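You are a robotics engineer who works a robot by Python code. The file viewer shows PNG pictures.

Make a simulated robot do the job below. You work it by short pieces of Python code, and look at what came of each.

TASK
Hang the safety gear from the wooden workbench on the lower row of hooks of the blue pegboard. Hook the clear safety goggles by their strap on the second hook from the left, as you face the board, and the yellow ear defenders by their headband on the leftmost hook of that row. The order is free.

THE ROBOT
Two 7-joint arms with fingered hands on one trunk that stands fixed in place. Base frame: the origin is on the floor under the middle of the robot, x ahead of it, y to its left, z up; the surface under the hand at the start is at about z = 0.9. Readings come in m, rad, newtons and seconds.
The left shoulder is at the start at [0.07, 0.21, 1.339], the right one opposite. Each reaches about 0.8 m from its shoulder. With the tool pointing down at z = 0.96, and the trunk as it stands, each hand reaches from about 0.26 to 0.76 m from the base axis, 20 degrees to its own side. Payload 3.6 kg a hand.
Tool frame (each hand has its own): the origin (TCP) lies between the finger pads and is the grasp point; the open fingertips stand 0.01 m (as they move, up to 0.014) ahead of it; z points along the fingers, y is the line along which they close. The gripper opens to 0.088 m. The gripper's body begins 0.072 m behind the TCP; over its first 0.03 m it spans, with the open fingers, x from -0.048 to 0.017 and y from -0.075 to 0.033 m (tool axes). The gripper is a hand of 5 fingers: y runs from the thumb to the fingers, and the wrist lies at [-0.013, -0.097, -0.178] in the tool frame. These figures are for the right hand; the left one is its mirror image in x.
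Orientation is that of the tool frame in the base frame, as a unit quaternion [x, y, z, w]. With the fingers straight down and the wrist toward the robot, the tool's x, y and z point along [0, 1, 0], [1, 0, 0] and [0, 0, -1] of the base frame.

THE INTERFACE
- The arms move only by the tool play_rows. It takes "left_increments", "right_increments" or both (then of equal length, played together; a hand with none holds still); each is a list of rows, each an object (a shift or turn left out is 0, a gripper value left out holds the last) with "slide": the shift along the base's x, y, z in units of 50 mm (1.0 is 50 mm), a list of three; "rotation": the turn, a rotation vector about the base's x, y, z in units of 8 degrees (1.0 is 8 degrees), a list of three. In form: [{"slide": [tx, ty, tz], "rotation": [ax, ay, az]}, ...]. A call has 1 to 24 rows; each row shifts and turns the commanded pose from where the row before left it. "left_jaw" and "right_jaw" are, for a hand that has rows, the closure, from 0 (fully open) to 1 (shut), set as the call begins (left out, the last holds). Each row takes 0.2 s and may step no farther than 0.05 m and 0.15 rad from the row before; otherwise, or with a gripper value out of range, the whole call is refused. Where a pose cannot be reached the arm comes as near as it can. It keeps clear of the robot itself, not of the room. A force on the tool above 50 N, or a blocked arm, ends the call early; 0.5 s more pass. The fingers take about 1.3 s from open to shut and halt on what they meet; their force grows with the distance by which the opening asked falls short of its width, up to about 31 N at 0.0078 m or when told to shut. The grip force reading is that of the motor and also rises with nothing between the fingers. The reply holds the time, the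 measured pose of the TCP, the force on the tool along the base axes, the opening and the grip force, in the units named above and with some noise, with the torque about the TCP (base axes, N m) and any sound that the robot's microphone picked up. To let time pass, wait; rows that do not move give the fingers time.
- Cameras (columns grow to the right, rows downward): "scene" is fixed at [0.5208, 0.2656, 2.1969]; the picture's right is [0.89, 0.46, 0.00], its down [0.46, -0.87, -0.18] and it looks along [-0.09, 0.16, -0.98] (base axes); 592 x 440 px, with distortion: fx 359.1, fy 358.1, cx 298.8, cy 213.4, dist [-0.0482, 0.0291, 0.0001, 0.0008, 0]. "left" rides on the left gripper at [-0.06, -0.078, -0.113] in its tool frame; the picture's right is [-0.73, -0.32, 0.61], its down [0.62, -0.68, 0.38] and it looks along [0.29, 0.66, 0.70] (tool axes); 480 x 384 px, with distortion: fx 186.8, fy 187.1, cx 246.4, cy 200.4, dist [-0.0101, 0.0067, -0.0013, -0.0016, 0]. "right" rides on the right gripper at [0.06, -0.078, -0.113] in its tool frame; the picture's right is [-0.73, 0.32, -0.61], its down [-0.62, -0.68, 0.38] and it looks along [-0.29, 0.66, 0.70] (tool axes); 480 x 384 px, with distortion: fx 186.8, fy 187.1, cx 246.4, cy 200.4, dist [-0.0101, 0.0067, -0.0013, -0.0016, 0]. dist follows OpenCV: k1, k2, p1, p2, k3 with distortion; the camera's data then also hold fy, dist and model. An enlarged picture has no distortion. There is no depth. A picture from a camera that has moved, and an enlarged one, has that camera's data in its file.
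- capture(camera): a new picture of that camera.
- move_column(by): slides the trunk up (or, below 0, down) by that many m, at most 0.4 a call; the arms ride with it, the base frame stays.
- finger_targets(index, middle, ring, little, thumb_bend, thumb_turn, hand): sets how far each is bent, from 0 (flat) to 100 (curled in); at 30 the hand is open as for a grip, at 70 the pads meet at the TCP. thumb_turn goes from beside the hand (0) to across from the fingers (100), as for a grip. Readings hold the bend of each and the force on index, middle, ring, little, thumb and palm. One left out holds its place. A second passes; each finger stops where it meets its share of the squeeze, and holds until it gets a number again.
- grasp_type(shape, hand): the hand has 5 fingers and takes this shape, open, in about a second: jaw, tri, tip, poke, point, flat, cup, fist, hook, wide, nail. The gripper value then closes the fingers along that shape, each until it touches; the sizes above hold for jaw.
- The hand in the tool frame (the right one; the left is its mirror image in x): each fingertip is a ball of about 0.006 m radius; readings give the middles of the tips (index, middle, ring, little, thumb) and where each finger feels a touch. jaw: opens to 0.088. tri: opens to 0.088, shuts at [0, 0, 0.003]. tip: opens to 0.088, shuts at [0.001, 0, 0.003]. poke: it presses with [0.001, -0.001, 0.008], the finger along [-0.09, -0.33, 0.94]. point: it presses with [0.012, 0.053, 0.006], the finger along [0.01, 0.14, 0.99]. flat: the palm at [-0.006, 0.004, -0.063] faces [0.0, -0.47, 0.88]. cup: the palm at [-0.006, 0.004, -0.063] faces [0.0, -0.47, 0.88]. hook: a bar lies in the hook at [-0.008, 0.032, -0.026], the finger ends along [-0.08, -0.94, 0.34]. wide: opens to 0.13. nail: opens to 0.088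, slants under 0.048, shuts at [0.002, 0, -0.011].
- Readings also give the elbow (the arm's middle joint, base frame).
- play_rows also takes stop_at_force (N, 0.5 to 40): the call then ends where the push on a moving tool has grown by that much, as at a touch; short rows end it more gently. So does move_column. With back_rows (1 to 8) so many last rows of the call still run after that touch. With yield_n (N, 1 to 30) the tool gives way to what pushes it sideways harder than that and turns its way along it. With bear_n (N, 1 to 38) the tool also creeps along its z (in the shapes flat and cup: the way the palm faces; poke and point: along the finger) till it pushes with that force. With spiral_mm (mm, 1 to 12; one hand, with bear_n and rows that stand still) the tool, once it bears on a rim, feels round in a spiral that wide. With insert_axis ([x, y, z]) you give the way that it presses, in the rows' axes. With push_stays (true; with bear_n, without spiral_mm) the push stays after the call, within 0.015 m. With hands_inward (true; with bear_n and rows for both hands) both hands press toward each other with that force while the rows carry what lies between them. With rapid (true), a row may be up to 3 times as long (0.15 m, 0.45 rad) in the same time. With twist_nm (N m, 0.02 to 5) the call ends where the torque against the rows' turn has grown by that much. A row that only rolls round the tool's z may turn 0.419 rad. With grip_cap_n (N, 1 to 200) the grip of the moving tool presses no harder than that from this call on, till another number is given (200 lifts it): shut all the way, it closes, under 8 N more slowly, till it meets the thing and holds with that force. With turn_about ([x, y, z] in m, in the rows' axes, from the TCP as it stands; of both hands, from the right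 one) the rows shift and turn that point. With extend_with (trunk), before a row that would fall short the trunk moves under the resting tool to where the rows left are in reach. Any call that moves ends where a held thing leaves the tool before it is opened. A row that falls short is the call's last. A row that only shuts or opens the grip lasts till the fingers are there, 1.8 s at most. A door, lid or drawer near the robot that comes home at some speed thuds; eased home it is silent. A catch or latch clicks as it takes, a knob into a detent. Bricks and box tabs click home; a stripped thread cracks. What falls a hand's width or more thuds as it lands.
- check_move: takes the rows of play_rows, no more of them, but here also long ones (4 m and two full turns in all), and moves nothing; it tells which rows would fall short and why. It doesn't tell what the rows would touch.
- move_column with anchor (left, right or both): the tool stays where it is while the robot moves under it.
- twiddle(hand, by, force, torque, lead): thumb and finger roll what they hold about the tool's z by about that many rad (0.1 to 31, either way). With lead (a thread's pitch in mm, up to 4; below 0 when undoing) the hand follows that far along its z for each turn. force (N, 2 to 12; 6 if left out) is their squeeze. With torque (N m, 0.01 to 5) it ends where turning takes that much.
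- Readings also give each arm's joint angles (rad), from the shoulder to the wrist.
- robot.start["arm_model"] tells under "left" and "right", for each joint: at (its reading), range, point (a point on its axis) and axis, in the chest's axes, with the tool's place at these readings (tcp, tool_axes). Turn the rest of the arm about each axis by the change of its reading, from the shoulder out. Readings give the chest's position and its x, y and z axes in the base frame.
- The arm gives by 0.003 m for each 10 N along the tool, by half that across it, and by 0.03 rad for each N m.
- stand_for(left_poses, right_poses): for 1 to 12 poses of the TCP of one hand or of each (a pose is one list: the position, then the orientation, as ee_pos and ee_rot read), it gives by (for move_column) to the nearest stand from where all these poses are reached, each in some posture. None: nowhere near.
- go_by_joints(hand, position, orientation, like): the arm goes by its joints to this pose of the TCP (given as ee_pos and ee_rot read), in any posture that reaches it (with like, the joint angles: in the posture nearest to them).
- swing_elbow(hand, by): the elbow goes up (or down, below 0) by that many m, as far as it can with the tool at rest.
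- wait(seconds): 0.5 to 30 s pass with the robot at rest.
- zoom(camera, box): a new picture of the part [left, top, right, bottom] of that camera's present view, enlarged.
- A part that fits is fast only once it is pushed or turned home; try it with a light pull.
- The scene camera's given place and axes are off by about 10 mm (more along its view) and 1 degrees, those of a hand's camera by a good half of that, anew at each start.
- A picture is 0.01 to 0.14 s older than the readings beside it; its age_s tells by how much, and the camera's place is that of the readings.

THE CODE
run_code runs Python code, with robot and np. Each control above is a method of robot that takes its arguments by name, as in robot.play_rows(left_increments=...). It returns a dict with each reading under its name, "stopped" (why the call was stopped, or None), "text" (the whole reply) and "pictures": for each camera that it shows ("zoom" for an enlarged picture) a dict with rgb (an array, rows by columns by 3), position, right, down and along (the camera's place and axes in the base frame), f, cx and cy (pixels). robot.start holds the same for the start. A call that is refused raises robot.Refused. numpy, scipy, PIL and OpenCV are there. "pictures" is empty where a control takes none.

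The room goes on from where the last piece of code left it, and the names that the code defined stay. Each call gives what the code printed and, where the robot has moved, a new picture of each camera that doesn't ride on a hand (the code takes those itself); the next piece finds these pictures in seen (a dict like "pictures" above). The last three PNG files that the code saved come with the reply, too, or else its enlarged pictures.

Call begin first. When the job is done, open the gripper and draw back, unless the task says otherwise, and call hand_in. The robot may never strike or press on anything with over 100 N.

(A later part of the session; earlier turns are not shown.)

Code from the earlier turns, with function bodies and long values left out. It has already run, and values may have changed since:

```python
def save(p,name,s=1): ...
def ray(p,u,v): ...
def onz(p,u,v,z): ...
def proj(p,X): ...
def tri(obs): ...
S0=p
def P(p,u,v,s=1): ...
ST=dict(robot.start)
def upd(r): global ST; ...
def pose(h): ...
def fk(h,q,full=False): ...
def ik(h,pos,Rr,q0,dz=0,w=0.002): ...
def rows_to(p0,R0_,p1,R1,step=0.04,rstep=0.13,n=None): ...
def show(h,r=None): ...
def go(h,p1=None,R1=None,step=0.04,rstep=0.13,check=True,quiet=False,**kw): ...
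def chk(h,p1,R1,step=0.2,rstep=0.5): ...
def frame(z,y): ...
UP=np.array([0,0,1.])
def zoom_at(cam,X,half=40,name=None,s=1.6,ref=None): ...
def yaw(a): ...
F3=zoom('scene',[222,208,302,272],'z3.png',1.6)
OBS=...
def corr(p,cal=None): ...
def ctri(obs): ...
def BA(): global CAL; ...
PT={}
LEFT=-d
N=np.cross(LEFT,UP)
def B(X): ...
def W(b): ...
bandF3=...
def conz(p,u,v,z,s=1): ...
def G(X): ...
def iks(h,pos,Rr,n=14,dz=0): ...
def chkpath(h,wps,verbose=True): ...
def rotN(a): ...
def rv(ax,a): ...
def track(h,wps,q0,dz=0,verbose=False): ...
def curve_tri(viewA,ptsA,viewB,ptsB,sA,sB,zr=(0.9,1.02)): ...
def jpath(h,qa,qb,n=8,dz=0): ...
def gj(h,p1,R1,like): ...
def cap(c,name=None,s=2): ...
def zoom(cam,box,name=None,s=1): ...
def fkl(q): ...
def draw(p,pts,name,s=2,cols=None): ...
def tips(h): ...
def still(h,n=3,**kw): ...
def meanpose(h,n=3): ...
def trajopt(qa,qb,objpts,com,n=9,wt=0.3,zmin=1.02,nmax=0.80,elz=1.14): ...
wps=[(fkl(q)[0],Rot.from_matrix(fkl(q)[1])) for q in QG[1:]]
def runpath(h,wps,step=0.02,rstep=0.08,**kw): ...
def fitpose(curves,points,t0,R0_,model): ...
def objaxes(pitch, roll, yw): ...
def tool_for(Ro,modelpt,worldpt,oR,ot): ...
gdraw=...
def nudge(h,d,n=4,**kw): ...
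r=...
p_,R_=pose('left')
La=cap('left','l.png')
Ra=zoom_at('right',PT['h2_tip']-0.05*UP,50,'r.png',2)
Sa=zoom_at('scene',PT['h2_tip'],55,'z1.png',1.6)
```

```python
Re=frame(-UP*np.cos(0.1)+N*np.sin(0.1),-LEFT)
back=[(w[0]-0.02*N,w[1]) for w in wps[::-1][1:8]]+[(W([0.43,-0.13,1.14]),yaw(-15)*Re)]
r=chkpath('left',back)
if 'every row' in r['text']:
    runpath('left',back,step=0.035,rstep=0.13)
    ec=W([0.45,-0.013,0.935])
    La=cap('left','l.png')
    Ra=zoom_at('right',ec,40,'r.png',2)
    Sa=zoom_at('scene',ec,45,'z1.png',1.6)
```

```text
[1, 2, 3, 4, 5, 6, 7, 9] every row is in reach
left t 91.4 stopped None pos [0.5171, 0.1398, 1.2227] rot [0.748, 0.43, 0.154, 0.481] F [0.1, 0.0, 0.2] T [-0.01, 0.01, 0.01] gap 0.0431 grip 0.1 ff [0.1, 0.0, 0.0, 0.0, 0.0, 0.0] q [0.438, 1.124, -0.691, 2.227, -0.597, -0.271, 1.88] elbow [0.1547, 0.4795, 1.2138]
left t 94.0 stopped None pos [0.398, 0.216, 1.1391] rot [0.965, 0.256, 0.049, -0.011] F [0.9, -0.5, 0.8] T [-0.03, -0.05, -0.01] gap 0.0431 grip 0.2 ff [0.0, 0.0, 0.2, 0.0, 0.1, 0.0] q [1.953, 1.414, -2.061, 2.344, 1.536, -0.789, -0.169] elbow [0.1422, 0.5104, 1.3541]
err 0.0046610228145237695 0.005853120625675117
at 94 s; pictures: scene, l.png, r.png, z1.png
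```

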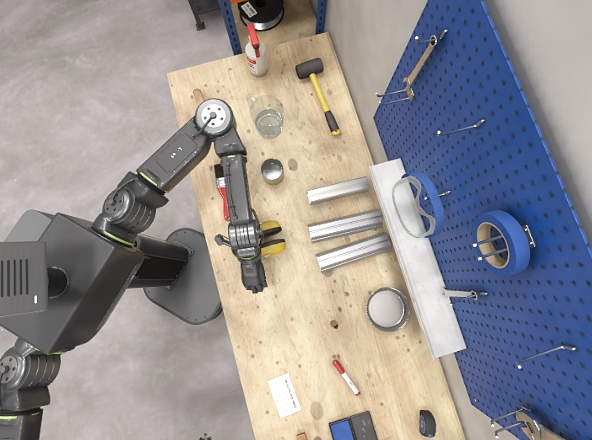

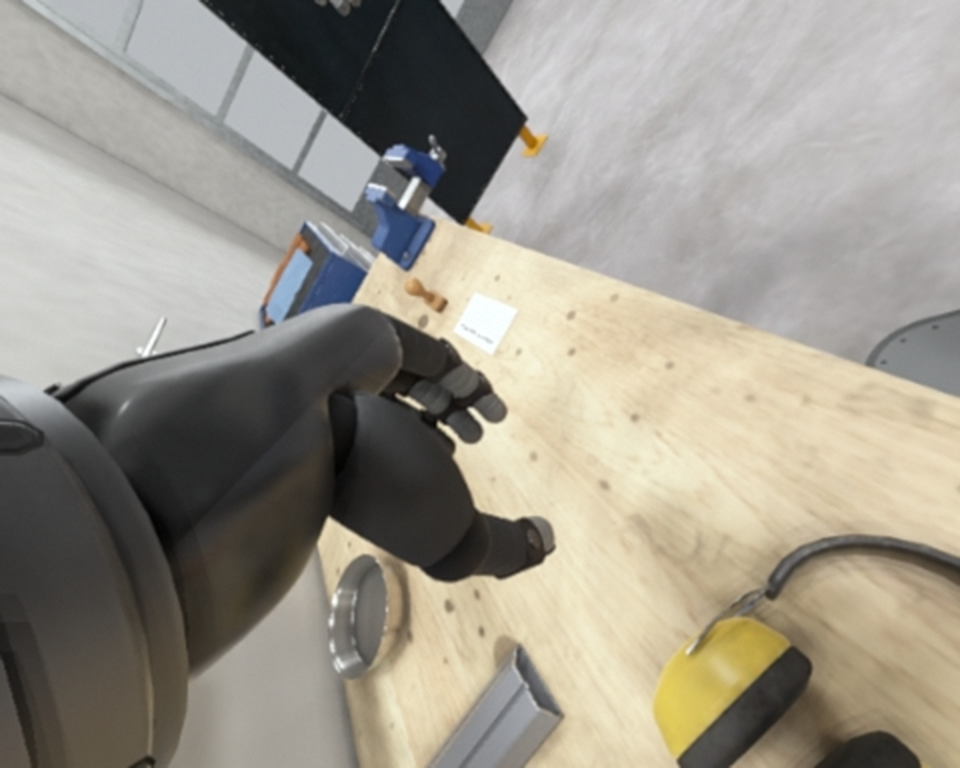

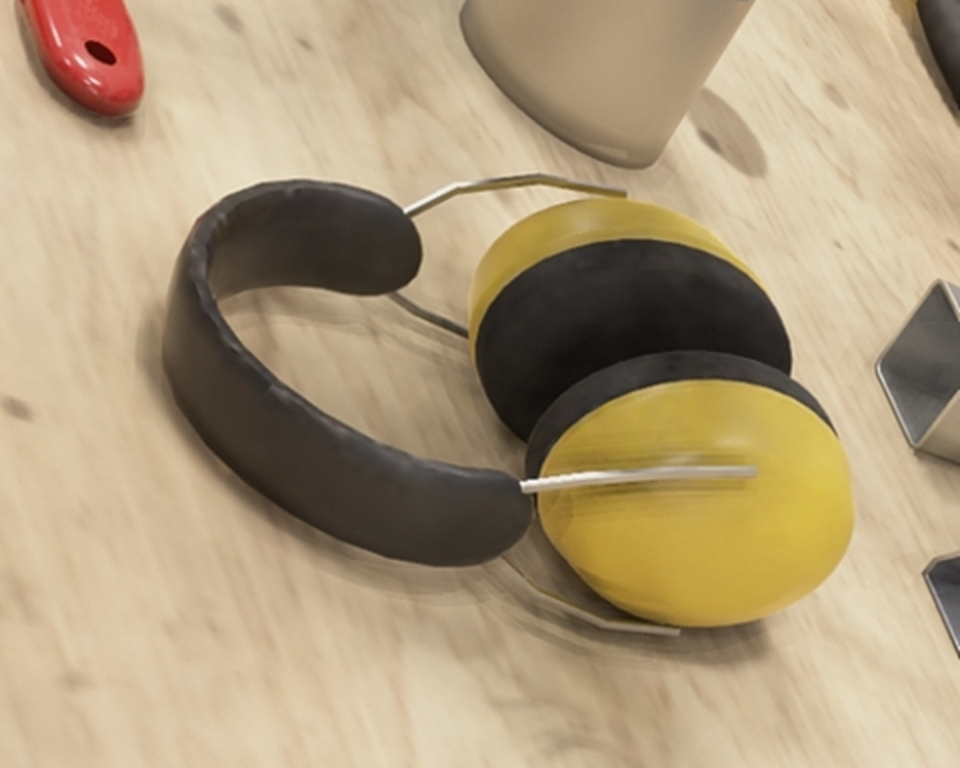

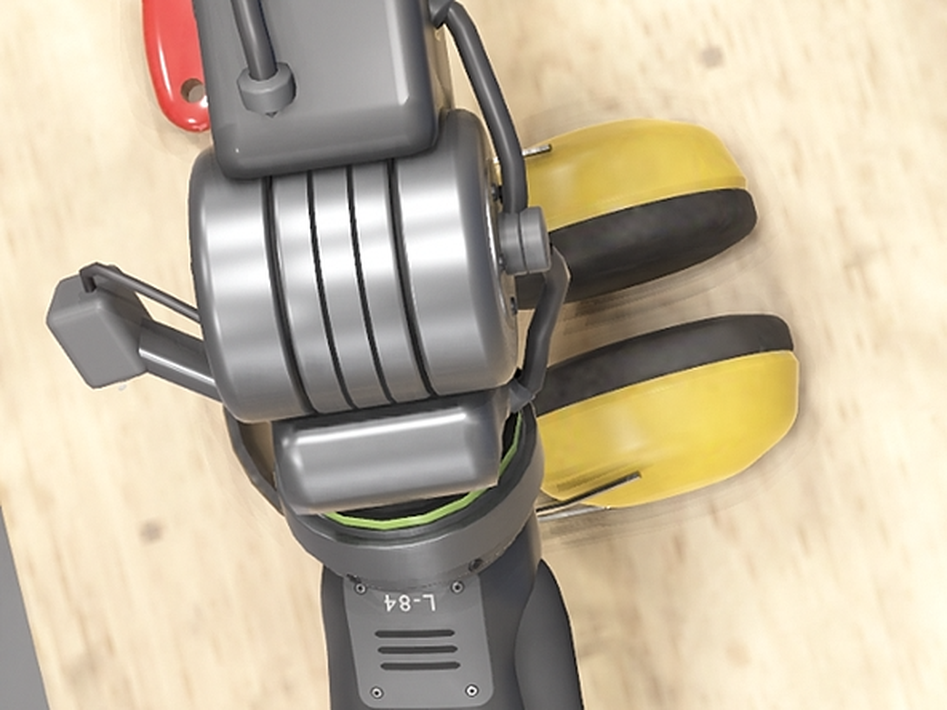

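```python
RE=Ra
EP={}
for k,o in {'weR':[P(RE,756,471,2),P(La,690,653,2)],'weL':[P(RE,626,194,2)],'wrR':[P(RE,522,487,2)],'wrL':[P(RE,405,213,2)]}.items():
    EP[k],e=ctri(OBS[k]+o); print(k,B(EP[k]),e)
topRE=[(505,475),(470,467),(420,457),(370,436),(320,410),(270,380),(230,338),(202,290),(197,245),(213,210),(250,188),(295,182),(340,186),(385,198)]
res=curve_tri(F3,bandF3,RE,topRE,1.6,2)
for a,b in zip(bandF3,res): print('top',a,B(b[0]),b[1])
# lower edge, assume below the top edge
for uv in [(500,555),(460,567),(410,562),(350,545),(290,510),(230,465),(185,410)]:
    print(uv,[B(conz(RE,*uv,z,2)) for z in (0.903,0.908)])
for nm,uv in [('tipR',(424,546)),('tipL',(347,245)),('apex_out',(133,420)),('apex_in',(150,420)),('R_out',(300,593)),('R_in',(300,572))]: print(nm,B(conz(F3,*uv,0.925,1.6)))
for nm,uv in [('cupR_near',(428,440)),('cupR_near2',(450,495)),('cupR_far',(738,400)),('cupR_side',(600,535)),('cupL_side',(560,135))]: print(nm,B(conz(F3,*uv,0.94,1.6)))
```

```text
weR [ 0.4857 -0.0683  0.9721] [0.0011, 0.0015, 0.001, 0.0017, 0.0024]
weL [0.4856 0.0428 0.9732] [0.0012, 0.0007, 0.0009]
wrR [ 0.4275 -0.0652  0.9418] [0.0016, 0.0017, 0.0005, 0.0011]
wrL [0.4275 0.0398 0.942 ] [0.0016, 0.0019, 0.0006, 0.0012]
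top (300, 239) [0.4228 0.0407 0.9442] 0.0016
top (262, 244) [0.412  0.0415 0.9438] 0.0
top (220, 268) [0.397  0.0381 0.9424] 0.0001
top (178, 305) [0.3774 0.035  0.9133] 0.0001
top (150, 360) [0.3668 0.0174 0.9311] 0.0
top (141, 420) [ 0.3649 -0.0053  0.9666] 0.0
top (150, 480) [ 0.3581 -0.0202  0.9348] 0.0
top (185, 540) [ 0.3642 -0.0417  0.9368] 0.0001
top (240, 575) [ 0.379  -0.0577  0.9416] 0.0001
top (300, 582) [ 0.3968 -0.0652  0.9433] 0.0
top (350, 574) [ 0.4129 -0.0674  0.9468] 0.0001
top (385, 558) [ 0.4234 -0.0645  0.9439] 0.0012
(500, 555) [array([ 0.4475, -0.0473,  0.903 ]), array([ 0.4429, -0.0533,  0.908 ])]
(460, 567) [array([ 0.4313, -0.0566,  0.903 ]), array([ 0.4269, -0.0625,  0.908 ])]
(410, 562) [array([ 0.4148, -0.0596,  0.903 ]), array([ 0.4106, -0.0654,  0.908 ])]
(350, 545) [array([ 0.3973, -0.0585,  0.903 ]), array([ 0.3932, -0.0643,  0.908 ])]
(290, 510) [array([ 0.3827, -0.0503,  0.903 ]), array([ 0.3788, -0.0563,  0.908 ])]
(230, 465) [array([ 0.3696, -0.0383,  0.903 ]), array([ 0.3659, -0.0444,  0.908 ])]
(185, 410) [array([ 0.3624, -0.021 ,  0.903 ]), array([ 0.3588, -0.0273,  0.908 ])]
tipR [ 0.4353 -0.0634  0.925 ]
tipL [0.4362 0.0369 0.925 ]
apex_out [0.356  0.0012 0.925 ]
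apex_in [ 0.3612 -0.0004  0.925 ]
R_out [ 0.3936 -0.0669  0.925 ]
R_in [ 0.3952 -0.0605  0.925 ]
cupR_near [ 0.4464 -0.0329  0.94  ]
cupR_near2 [ 0.4487 -0.0515  0.94  ]
cupR_far [ 0.5441 -0.0478  0.94  ]
cupR_side [ 0.4908 -0.0767  0.94  ]
cupL_side [0.5122 0.0499 0.94  ]
at 94 s; pictures: none, as the robot has not moved
```

```python
ep=W([0.405,-0.066,0.930])
Re=frame(-UP*np.cos(0.14)+N*np.sin(0.14),-LEFT); ze=Re.apply([0,0,1])
r=chkpath('left',[(ep-0.13*ze,Re),(ep,Re)])
if 'every row' in r['text']:
    go('left',ep-0.13*ze,Re,step=0.02,rstep=0.06)
    go('left',ep-0.045*ze,Re,step=0.012,stop_at_force=6)
    pts=np.vstack([tips('left'),ep,EP['wrR'],EP['weR'],EP['wrL']])
    La=cap('left'); draw(La,pts,'l.png')
    Ra=zoom_at('right',ec+[0,0,0.02],45); draw(Ra,pts,'r.png')
```

```text
[1, 2] left hand would fall short: row 1, 2 (row 1: joint 4 at its end (1 is at the shoulder); short by 0.049 m and 0.122 rad; another posture of the arm reaches the last pose; with extend_with the robot looks for a place from which the rows are in reach)
at 94 s; pictures: scene
```

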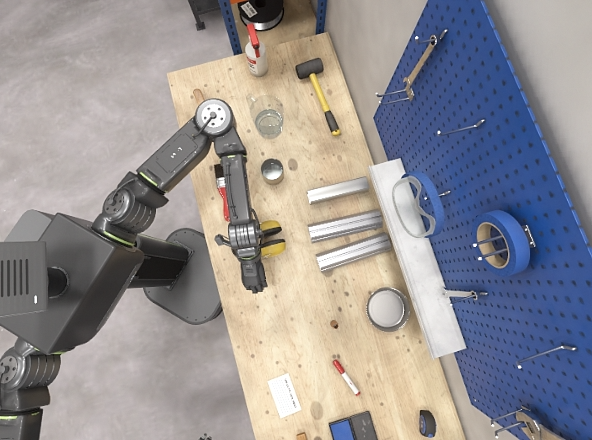

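```python
upd(robot.move_column(by=0.06)); show('left'); print(ST['chest position'],ST['trunk travel left (down, up)'])
Re=frame(-UP*np.cos(0.10)+N*np.sin(0.10),-LEFT); ze=Re.apply([0,0,1])
r=chkpath('left',[(W([0.42,-0.12,1.08]),yaw(-8)*Re),(ep-0.08*ze,Re),(ep,Re)])
track('left',[pose('left'),(W([0.42,-0.12,1.08]),yaw(-8)*Re),(ep-0.08*ze,Re),(ep,Re)],ST['left_joint angles'],verbose=True);
```

```text
left t 95.3 stopped None pos [0.3981, 0.2156, 1.1991] rot [0.965, 0.257, 0.048, -0.011] F [-0.1, -0.2, -0.7] T [0.01, 0.03, 0.0] gap 0.0431 grip 0.1 ff [0.0, 0.0, 0.0, 0.1, 0.0, 0.0] q [1.946, 1.412, -2.059, 2.342, 1.531, -0.789, -0.166] elbow [0.1448, 0.5104, 1.4154]
[0.0028, 0.001, 1.4019] [-0.935, 0.005]
[1, 2, 3] every row is in reach
    [ 1.94  1.41 -2.06  2.33  1.53 -0.78 -0.17] 0.181 [0.15 0.51 1.42]
    [ 1.57  1.33 -2.14  2.3   0.85 -0.54  0.32] 0.169 [0.17 0.5  1.39]
    [ 1.2   1.39 -2.1   2.3   0.19 -0.51  0.83] 0.169 [0.14 0.51 1.36]
    [ 0.92  1.22 -1.97  2.04 -0.14 -0.42  1.11] 0.169 [0.17 0.49 1.31]
at 95 s; pictures: scene
```

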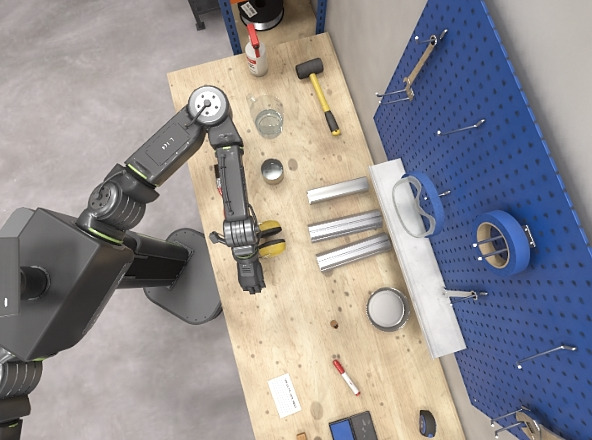

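```python
def pivot_path(p0,R0_,piv,d,angs,lift):
    ax=np.cross(UP,d); ax/=np.linalg.norm(ax); out=[]
    for a,l_ in zip(angs,lift):
        Rr=rv(ax,a); out.append((piv+Rr.apply(p0-piv)+l_*UP,Rr*R0_))
    return out
dd=0.8*N+0.6*LEFT
piv=W([0.492,0.0,0.937])
pp=pivot_path(ep,Re,piv,dd,[20,40,60,75],[0.005,0.02,0.06,0.12])
w,qs=track('left',[(ep,Re)]+pp,[0.92,1.22,-1.97,2.04,-0.14,-0.42,1.11],verbose=True)
for q in qs:
    p_,R_,pts=fkl(q); print('tcp',p_.round(3),'wrist',pts[5].round(3),'cam',(p_+R_@np.array([-0.06,-0.078,-0.113])).round(3))
Ref=rotN(20)*frame(N,LEFT)
epre=W([0.76,0.21,1.42])
for q0 in ([0.84,0.57,0.65,1.37,-0.85,-0.85,2.01],):
    qpre,e,er=ik('left',epre,Ref,np.array(q0)); print(qpre,e,er,fkl(qpre)[2][3])
    print(ik('left',W([0.877,0.22,1.375]),Ref,qpre))
objE=np.array([[-0.055,-0.04,0],[0,-0.115,0],[0.13,-0.04,0.04],[0.13,-0.04,-0.04],[0.10,-0.15,0.04],[0.10,-0.15,-0.04],[0,0.05,0]])
QE=trajopt(qs[-1],qpre,objE,np.array([0.06,-0.07,0]),n=7,nmax=0.81,zmin=1.04,elz=1.18)
for nm,uv,z in [('tin',(272,171),0.97),('beaker',(264,105),1.03),('spray',(255,35),1.12)]: print(nm,conz(S0,*uv,z))
```

```text
[ 0.92  1.22 -1.97  2.04 -0.14 -0.42  1.11] 0.473 [0.17 0.49 1.31]
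    [ 0.65  1.38 -1.6   1.98 -0.06  0.07  1.14] 0.473 [0.12 0.51 1.33]
    [ 0.61  1.44 -1.53  1.84  0.16  0.56  1.14] 0.473 [0.11 0.51 1.35]
    [ 0.62  1.48 -1.51  1.7   0.27  0.99  1.3 ] 0.423 [0.1  0.51 1.36]
    [ 0.64  1.54 -1.48  1.66  0.38  1.25  1.46] 0.167 [0.1  0.52 1.37]
tcp [0.335 0.238 0.931] wrist [0.263 0.303 1.109] cam [0.23  0.243 1.037]
tcp [0.336 0.244 0.975] wrist [0.271 0.365 1.123] cam [0.235 0.285 1.077]
tcp [0.339 0.257 1.025] wrist [0.281 0.424 1.124] cam [0.243 0.333 1.111]
tcp [0.342 0.287 1.09 ] wrist [0.288 0.478 1.132] cam [0.25  0.388 1.151]
tcp [0.344 0.314 1.161] wrist [0.291 0.51  1.155] cam [0.254 0.428 1.198]
[ 0.3624  0.4421  0.749   1.9426 -0.7513 -0.8789  1.7592] 1.772915834151416e-05 9.435085496799715e-05 [0.186  0.3591 1.1584]
(array([ 0.5555,  0.5867,  0.6531,  1.3262, -1.0883, -0.6346,  2.2179]), np.float64(3.5670525013846e-05), np.float64(0.0002496000935181952))
[ 0.64  1.54 -1.48  1.66  0.38  1.25  1.46] B [ 0.466 -0.021  1.161] z [-0.07 -0.94 -0.34] y [ 0.76 -0.27  0.58] g [ 0.74 -0.58  0.34] elb [0.1  0.52 1.37]
[ 0.3   1.51 -0.9   1.64  0.45  1.08  1.6 ] B [ 0.533 -0.071  1.217] z [ 0.1  -0.95 -0.31] y [ 0.78 -0.12  0.62] g [ 0.72 -0.62  0.31] elb [0.1  0.51 1.37]
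[-0.03  1.37 -0.38  1.57  0.45  0.98  1.68] B [ 0.584 -0.088  1.252] z [ 0.27 -0.94 -0.19] y [0.74 0.08 0.67] g [ 0.72 -0.67  0.19] elb [0.1  0.51 1.33]
[-0.25  1.18  0.07  1.58  0.38  0.8   1.73] B [ 0.632 -0.071  1.285] z [ 0.5  -0.87 -0.08] y [0.64 0.3  0.71] g [ 0.7  -0.71  0.08] elb [0.07 0.49 1.28]
[-0.37  1.01  0.43  1.68  0.24  0.53  1.75] B [ 0.673 -0.03   1.318] z [ 0.73 -0.68 -0.06] y [0.5  0.47 0.72] g [ 0.69 -0.72  0.06] elb [0.04 0.48 1.25]
[-0.4   0.88  0.66  1.82  0.05  0.19  1.77] B [0.709 0.02  1.35 ] z [ 0.91 -0.39 -0.1 ] y [0.33 0.58 0.74] g [ 0.66 -0.74  0.1 ] elb [0.02 0.46 1.23]
[-0.33  0.79  0.76  1.93 -0.18 -0.2   1.76] B [0.739 0.077 1.381] z [ 0.99 -0.   -0.12] y [0.1  0.63 0.77] g [ 0.63 -0.77  0.12] elb [0.03 0.44 1.2 ]
[-0.11  0.69  0.75  1.98 -0.45 -0.57  1.75] B [0.757 0.144 1.412] z [ 0.91  0.4  -0.06] y [-0.24  0.65  0.72] g [ 0.69 -0.72  0.06] elb [0.07 0.42 1.18]
[ 0.36  0.44  0.75  1.94 -0.75 -0.88  1.76] B [0.76 0.21 1.42] z [0.71 0.71 0.  ] y [-0.66  0.66  0.34] g [ 0.94 -0.34 -0.  ] elb [0.19 0.36 1.16]
tin [0.2511 0.5519 0.97  ]
beaker [0.1196 0.7341 1.03  ]
spray [-0.0058  0.9068  1.12  ]
at 95 s; pictures: none, as the robot has not moved
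```

```python
runpath('left',[(W([0.42,-0.12,1.08]),yaw(-8)*Re),(ep-0.08*ze,Re)],step=0.02,rstep=0.06)
go('left',ep-0.045*ze,Re,step=0.012,stop_at_force=6)
pts=np.vstack([tips('left'),ep,EP['wrR'],EP['weR'],EP['wrL']])
La=cap('left'); draw(La,pts,'l.png')
Ra=zoom_at('right',ec+[0,0,0.02],45); draw(Ra,pts,'r.png')
```

```text
left t 98.3 stopped None pos [0.3275, 0.2317, 1.0103] rot [0.923, 0.381, 0.044, -0.019] F [-0.3, 0.3, 0.9] T [-0.01, 0.0, -0.03] gap 0.0431 grip 0.1 ff [0.1, 0.1, 0.1, 0.0, 0.1, 0.1] q [1.203, 1.389, -2.093, 2.318, 0.201, -0.52, 0.82] elbow [0.1368, 0.5067, 1.3594]
err 0.0022176494488395644 0.004648844885695802
left t 100.4 stopped None pos [0.3289, 0.2387, 0.9755] rot [0.923, 0.381, 0.048, -0.019] F [0.8, 0.5, -0.7] T [-0.01, -0.04, 0.01] gap 0.0431 grip 0.1 ff [0.0, 0.1, 0.1, 0.0, 0.0, 0.1] q [1.07, 1.325, -2.047, 2.206, 0.024, -0.475, 0.96] elbow [0.1514, 0.5003, 1.3402]
at 100 s; pictures: scene, l.png, r.png
```

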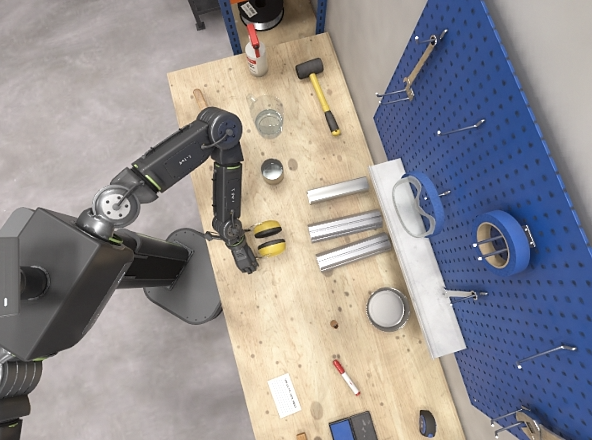

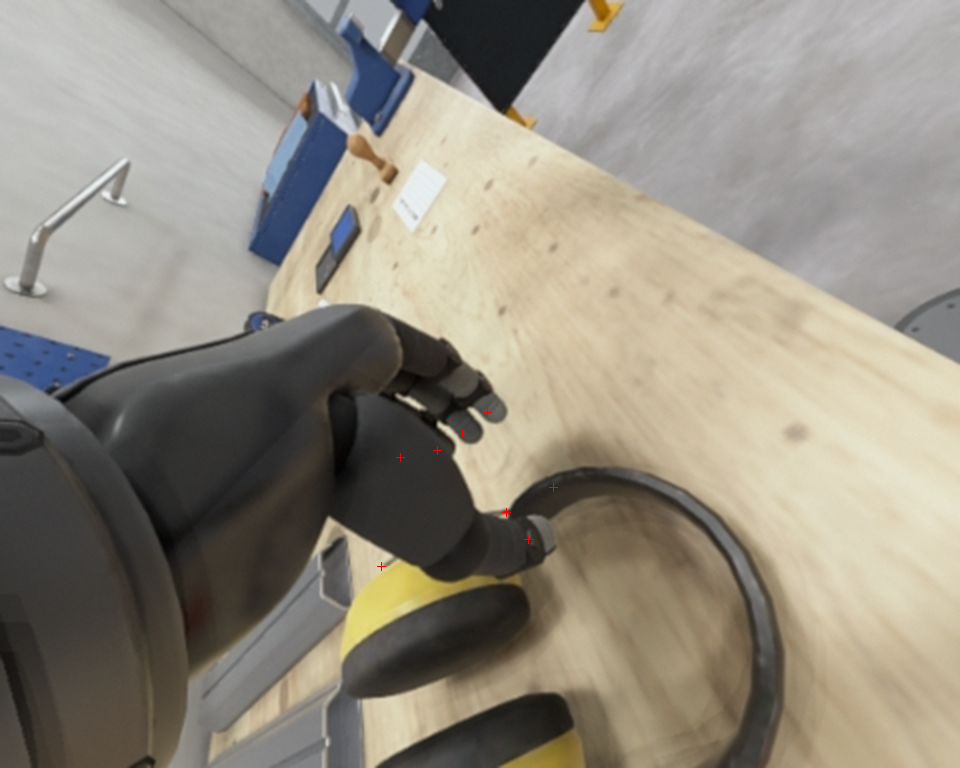

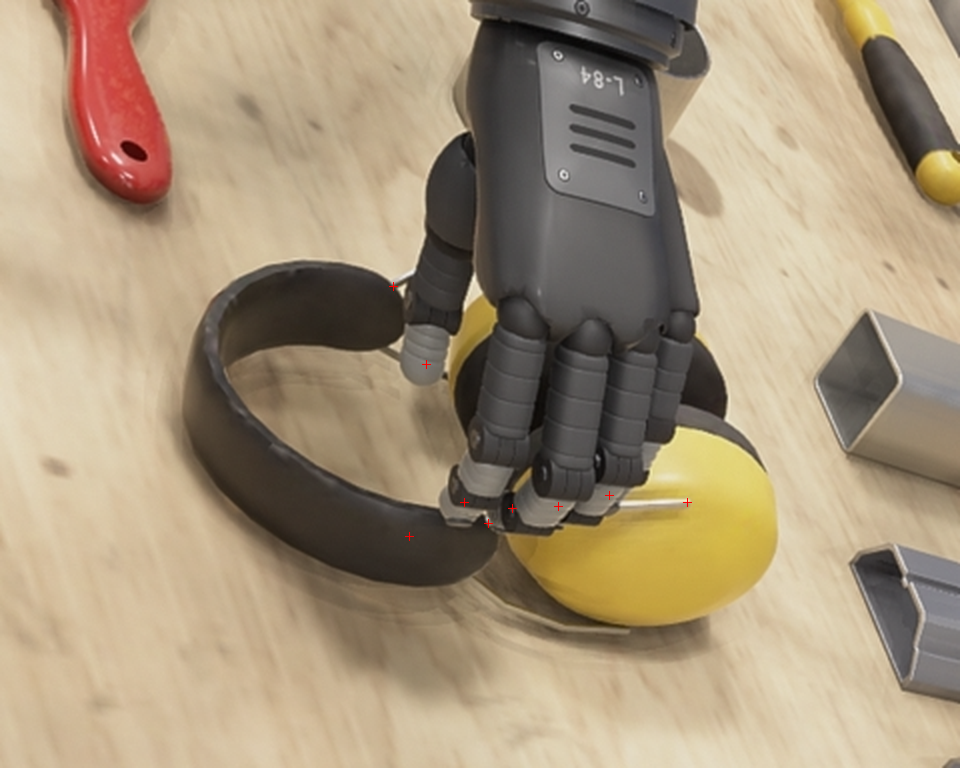

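```python
go('left',ep,Re,step=0.008,stop_at_force=4)
pm,Rm=meanpose('left',2); print(B(pm),B(ep))
pts=np.vstack([tips('left'),ep,EP['wrR'],EP['weR'],EP['wrL']])
La=cap('left'); draw(La,pts,'l.png')
Ra=zoom_at('right',ec+[0,0,0.02],45); draw(Ra,pts,'r.png')
```

```text
left t 102.8 stopped None pos [0.3332, 0.2367, 0.9301] rot [0.923, 0.381, 0.048, -0.019] F [0.6, -0.2, -1.0] T [-0.04, -0.01, -0.02] gap 0.0431 grip 0.1 ff [0.0, 0.0, 0.0, 0.0, 0.1, 0.0] q [0.967, 1.22, -2.026, 2.059, -0.155, -0.44, 1.134] elbow [0.1709, 0.4865, 1.3135]
[ 0.4032 -0.0681  0.9301] [ 0.405 -0.066  0.93 ]
at 104 s; pictures: scene, l.png, r.png
```

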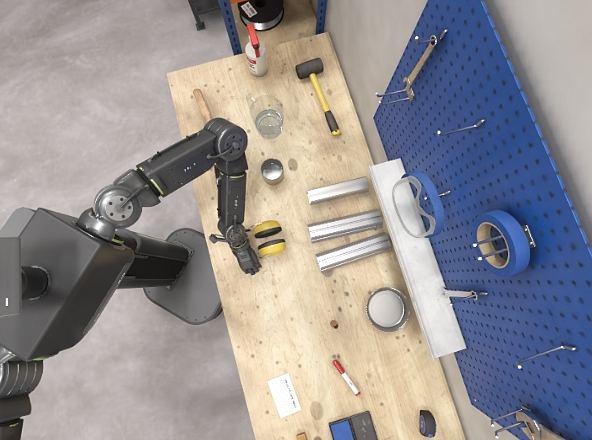

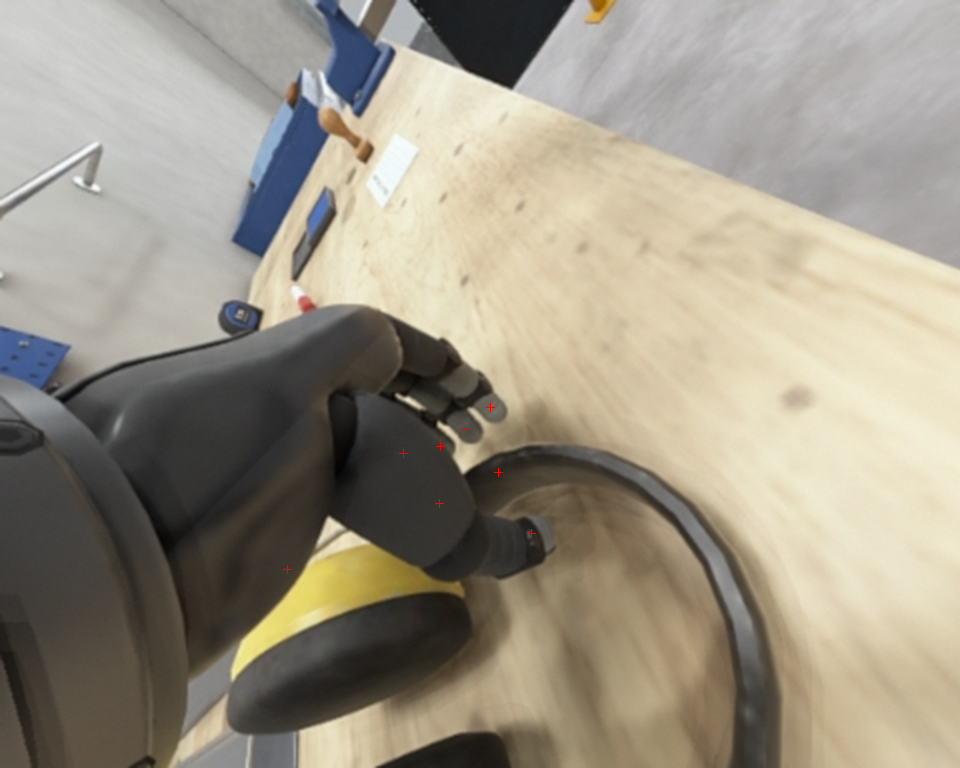

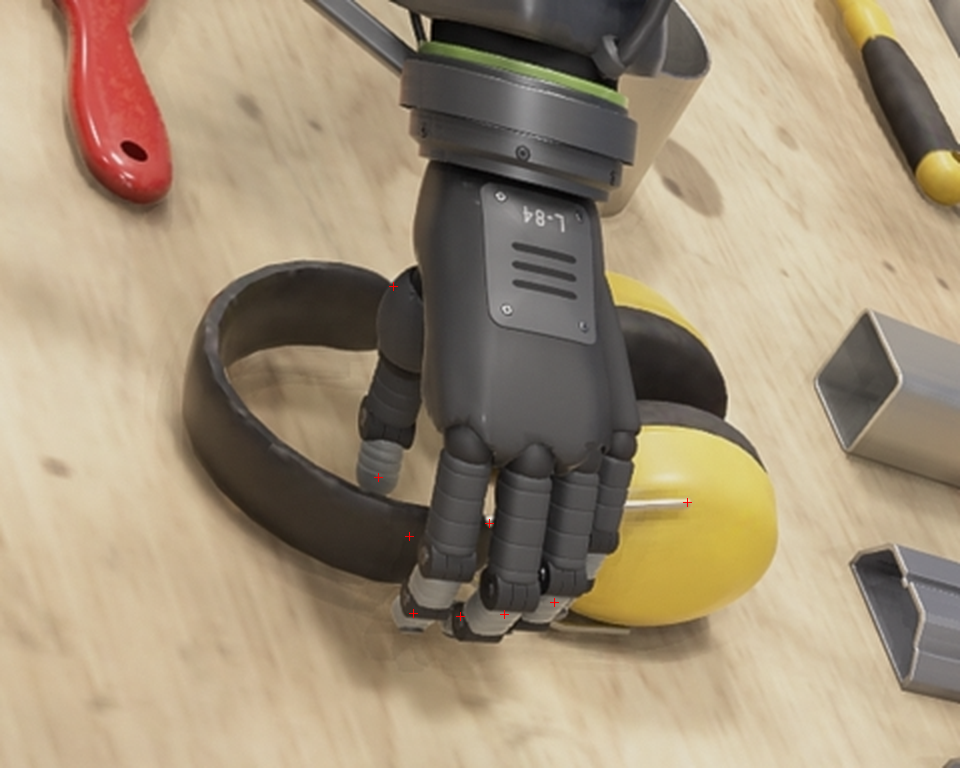

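```python
nudge('left',W([0.001,0.002,-0.002]),2)
still('left',3,left_jaw=0.78); show('left')
still('left',5,left_jaw=1.0); 
print(ST['text'][:720])
pts=np.vstack([tips('left'),ep,EP['wrR'],EP['weR'],EP['wrL']])
La=cap('left'); draw(La,pts,'l.png')
Ra=zoom_at('right',ec+[0,0,0.02],45); draw(Ra,pts,'r.png')
```

```text
left t 106.3 stopped None pos [0.3324, 0.2399, 0.9267] rot [0.923, 0.381, 0.048, -0.019] F [0.1, -0.6, 0.1] T [0.02, -0.04, 0.03] gap 0.0192 grip 0.0 ff [0.0, 0.0, 0.0, 0.0, 0.0, 0.0] q [0.953, 1.222, -2.018, 2.051, -0.173, -0.431, 1.145] elbow [0.1706, 0.4934, 1.3143]
clock: 108.4
left_ee_pos: [0.3322, 0.2401, 0.9271]
left_ee_rot: [0.922, 0.384, 0.046, -0.019]
left_contact_force: [0.0, 0.3, -0.8]
left_mean force: [0.35, -0.15, 0.39]
left_torque: [-0.07, -0.02, -0.02]
left_finger_gap: 0.0013
left_grasp_force: 31.2
left_shape: jaw
left_bend: [67.0, 69.0, 71.0, 71.0, 67.0, 100.0]
left_finger forces: [18.2, 7.6, 1.6, 0.0, 28.4, 0.0]
left_fingertips: [[-0.0051, 0.0085, 0.0032], [0.0109, 0.007, 0.0033], [0.0225, 0.0037, -0.001], [0.0353, 0.0036, -0.0115], [-0.0018, -0.0071, 0.0016]]
left_touch: [[-0.0058, 0.0057, 0.0033], [0.0102, 0.003, 0.0034], [0.02, -0.0013, -0.0009], -, [-0.0012, -0.0034, 0.0009]]
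left_joint angles: [0.948, 1.225, -2.012, 2.053, -0.176, -0.433, 1.152]
left_el
at 108 s; pictures: scene, l.png, r.png
```

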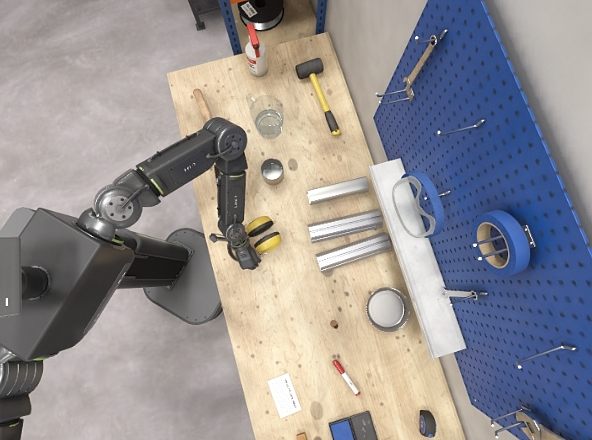

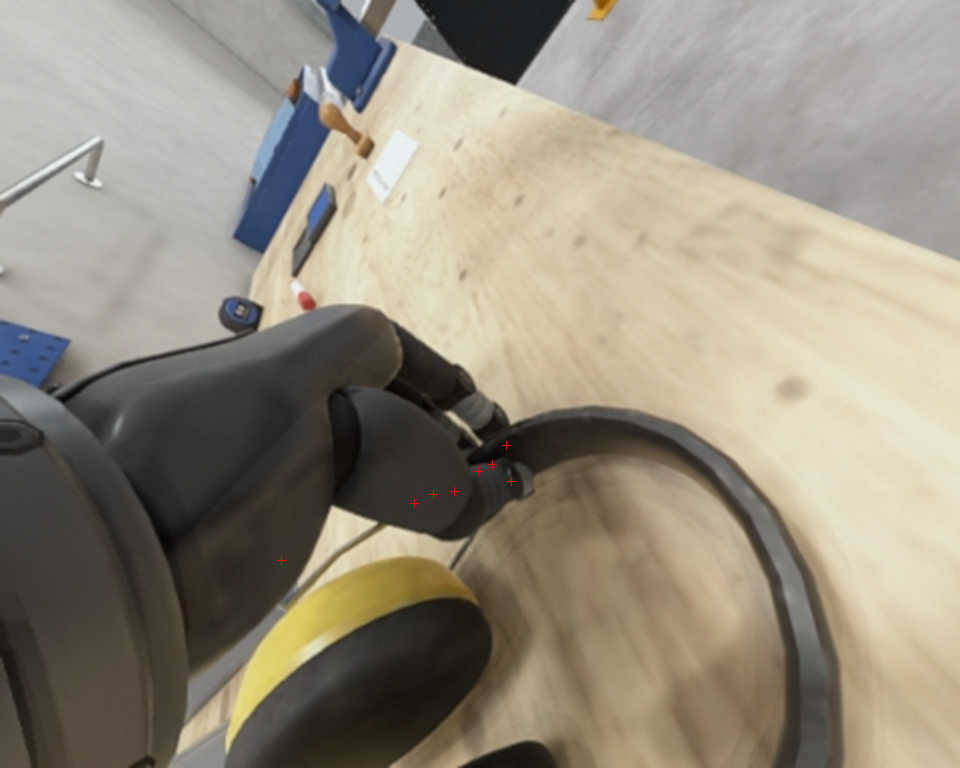

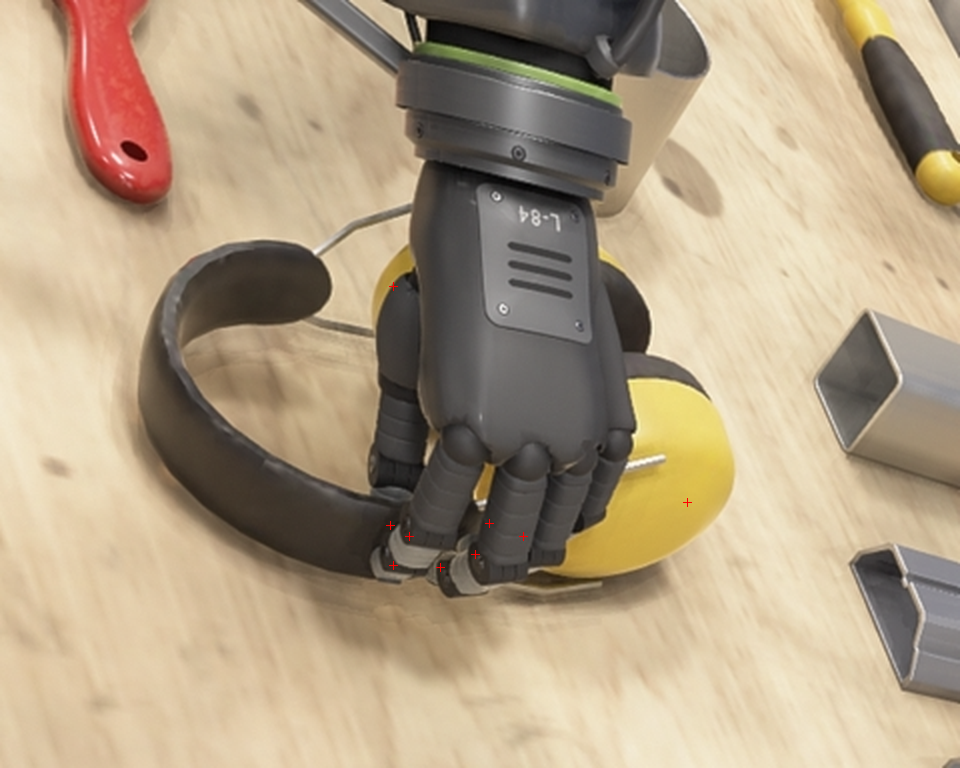

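```python
pe0,Re0=pose('left')
dd=0.62*N+0.78*LEFT; piv=W([0.468,0.045,0.937])
pp=pivot_path(pe0,Re0,piv,dd,[10,20,30,40,50,60,70],[0.002,0.004,0.006,0.01,0.02,0.045,0.09])
r=chkpath('left',pp)
for w_ in pp[:2]:
    runpath('left',[w_],step=0.005,rstep=0.03)
    upd(robot.wait(seconds=0.6)); print(ST['left_mean force'],ST['left_torque'],ST['left_finger forces'])
La=cap('left','l.png')
Ra=zoom_at('right',ec+[0,0,0.03],50,'r.png',2)
```

```text
[1, 2, 3, 4, 5, 6, 7] every row is in reach
left t 110.2 stopped None pos [0.3351, 0.2408, 0.9531] rot [0.92, 0.387, 0.019, 0.063] F [0.0, -0.8, -1.2] T [-0.08, 0.0, -0.02] gap 0.0017 grip 30.6 ff [18.4, 8.7, 1.9, 0.0, 29.3, 0.0] q [0.817, 1.332, -1.831, 2.049, -0.351, -0.204, 1.34] elbow [0.1388, 0.5037, 1.3231]
err 0.003626587350594107 0.006295973935491584
[0.04, -0.36, -0.89] [-0.08, 0.04, 0.01] [19.3, 8.9, 2.2, 0.0, 30.1, 0.0]
left t 112.6 stopped None pos [0.3314, 0.2435, 0.9711] rot [0.911, 0.384, -0.003, 0.15] F [-0.1, -0.6, -0.8] T [0.01, 0.02, 0.02] gap 0.002 grip 30.6 ff [18.3, 9.1, 3.6, 0.1, 29.9, 0.1] q [-0.155, 1.335, -0.757, 2.012, -0.763, 0.08, 1.682] elbow [0.077, 0.504, 1.3061]
err 0.003556307190808726 0.006627245739282176
[-0.07, -0.57, -0.61] [-0.02, 0.02, -0.02] [18.3, 9.1, 3.7, 0.1, 30.0, 0.0]
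at 113 s; pictures: scene, l.png, r.png
```

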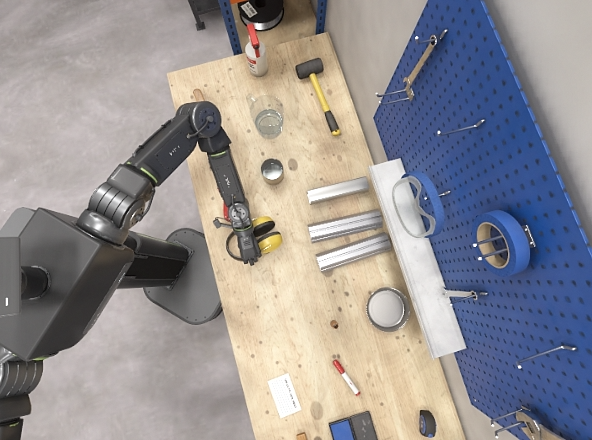

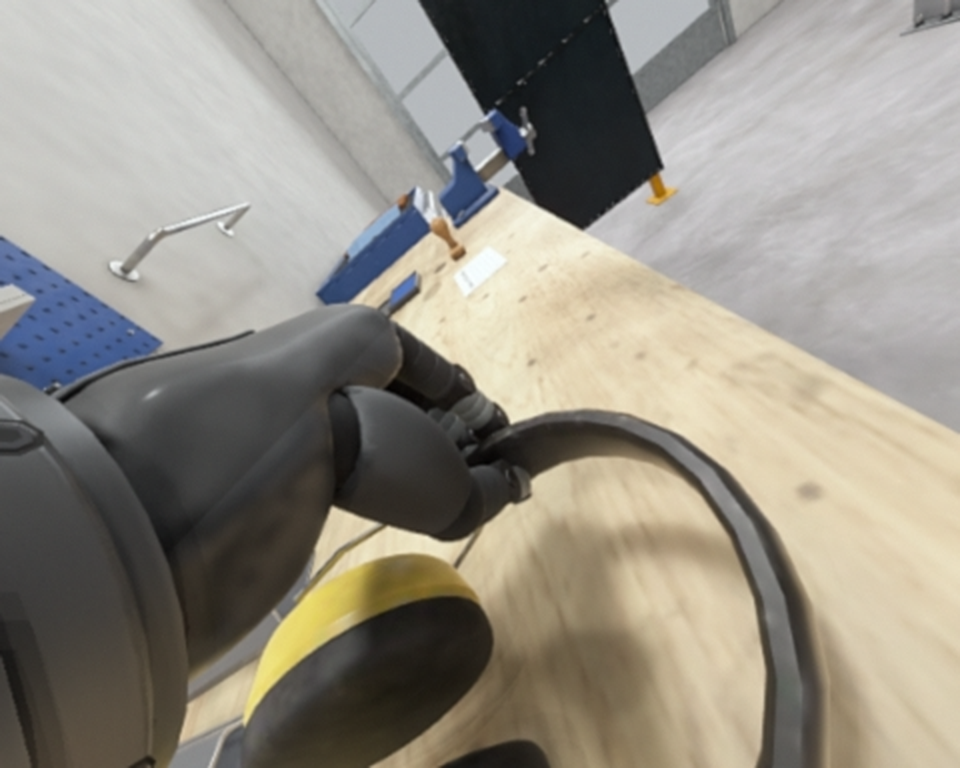

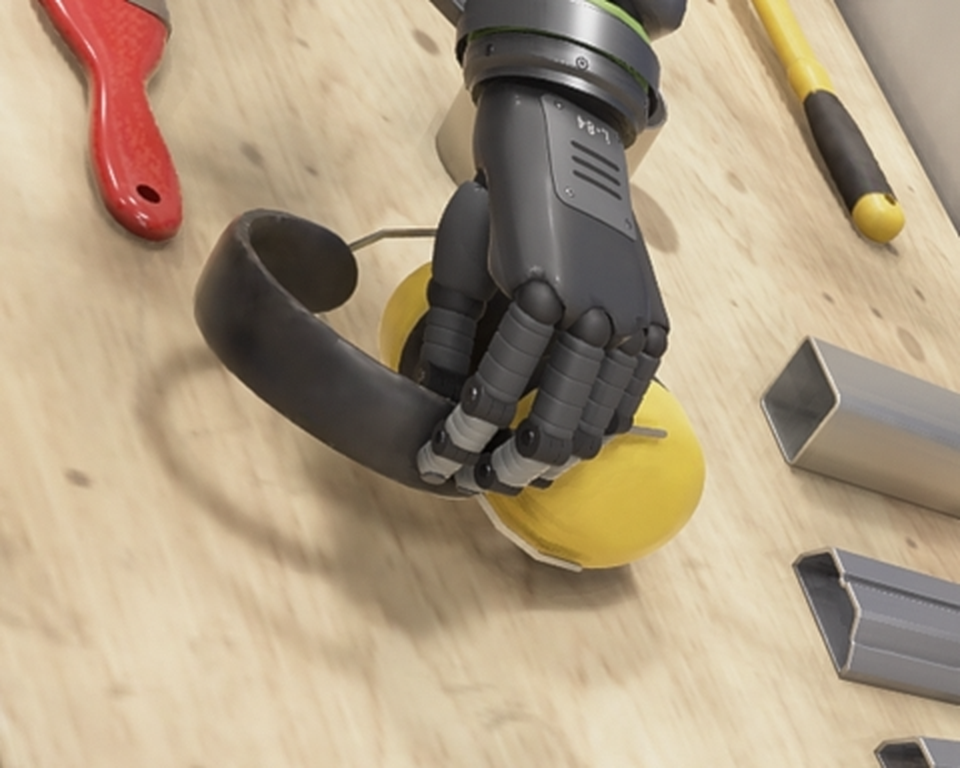

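```python
for w_ in pp[2:]:
    r=runpath('left',[w_],step=0.006,rstep=0.035)
    upd(robot.wait(seconds=0.5)); print('  ',ST['left_mean force'],ST['left_torque'],'wrist',fkl(ST['left_joint angles'])[2][5])
    if r['stopped'] or ST['left_elbow'][2]<1.15 or ST['left_finger forces'][4]<15: break
La=cap('left','l.png')
p_,R_=pose('left')
Ra=zoom_at('right',p_-0.06*UP,60,'r.png',2)
```

```text
left t 114.8 stopped None pos [0.3293, 0.2521, 1.0] rot [0.894, 0.384, -0.026, 0.23] F [0.9, 0.0, -1.6] T [-0.1, -0.01, 0.01] gap 0.002 grip 30.9 ff [18.4, 8.8, 3.4, 0.0, 30.1, 0.0] q [-0.599, 1.208, -0.19, 1.972, -0.627, 0.351, 1.552] elbow [0.0242, 0.4937, 1.2887]
err 0.003312238176995807 0.0031528940656360463
   [-0.47, 0.09, -1.22] [-0.06, 0.06, 0.01] wrist [0.2456 0.3935 1.1188]
left t 117.7 stopped None pos [0.3309, 0.2622, 1.0173] rot [0.87, 0.379, -0.05, 0.312] F [0.8, 0.8, -1.1] T [-0.04, 0.04, -0.02] gap 0.0016 grip 31.5 ff [16.8, 8.7, 3.4, 0.0, 29.0, 0.0] q [-0.648, 1.1, -0.051, 1.873, -0.503, 0.597, 1.484] elbow [0.0085, 0.4806, 1.2698]
err 0.003053391280406313 0.006392640785773762
   [-0.14, 0.2, -1.0] [-0.03, 0.03, 0.0] wrist [0.2456 0.4227 1.1076]
left t 119.9 stopped None pos [0.327, 0.278, 1.0473] rot [0.843, 0.367, -0.078, 0.386] F [0.0, 0.1, -1.8] T [-0.09, 0.03, 0.0] gap 0.0017 grip 31.4 ff [17.8, 8.0, 2.8, 0.1, 29.6, 0.1] q [-0.7, 1.059, 0.063, 1.813, -0.382, 0.801, 1.473] elbow [-0.0014, 0.4781, 1.2652]
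err 0.0015339152049925887 0.0076849555524466815
   [0.12, 0.41, -1.73] [-0.12, 0.05, -0.03] wrist [0.2417 0.4507 1.1086]
left t 122.3 stopped None pos [0.3256, 0.2944, 1.0852] rot [0.805, 0.355, -0.097, 0.465] F [-0.2, -0.7, -1.2] T [-0.12, 0.05, -0.02] gap 0.0011 grip 31.2 ff [17.4, 7.4, 2.4, 0.0, 28.1, 0.0] q [-0.726, 1.025, 0.154, 1.761, -0.26, 0.983, 1.494] elbow [-0.0101, 0.4721, 1.263]
err 0.0008415967689758867 0.0060434208672923906
   [-0.11, -0.09, -2.41] [-0.11, 0.03, 0.0] wrist [0.2386 0.4739 1.1109]
left t 125.3 stopped None pos [0.3243, 0.3123, 1.1402] rot [0.762, 0.343, -0.122, 0.535] F [0.0, -0.2, -2.2] T [-0.07, 0.01, -0.01] gap 0.0013 grip 31.7 ff [17.7, 6.9, 2.1, 0.0, 27.8, 0.1] q [-0.796, 1.002, 0.311, 1.777, -0.154, 1.107, 1.604] elbow [-0.0227, 0.4734, 1.2663]
err 0.0013290430037438856 0.003116134968948524
   [0.12, -0.02, -2.21] [-0.05, 0.03, -0.01] wrist [0.236  0.4939 1.1344]
at 126 s; pictures: scene, l.png, r.png
```

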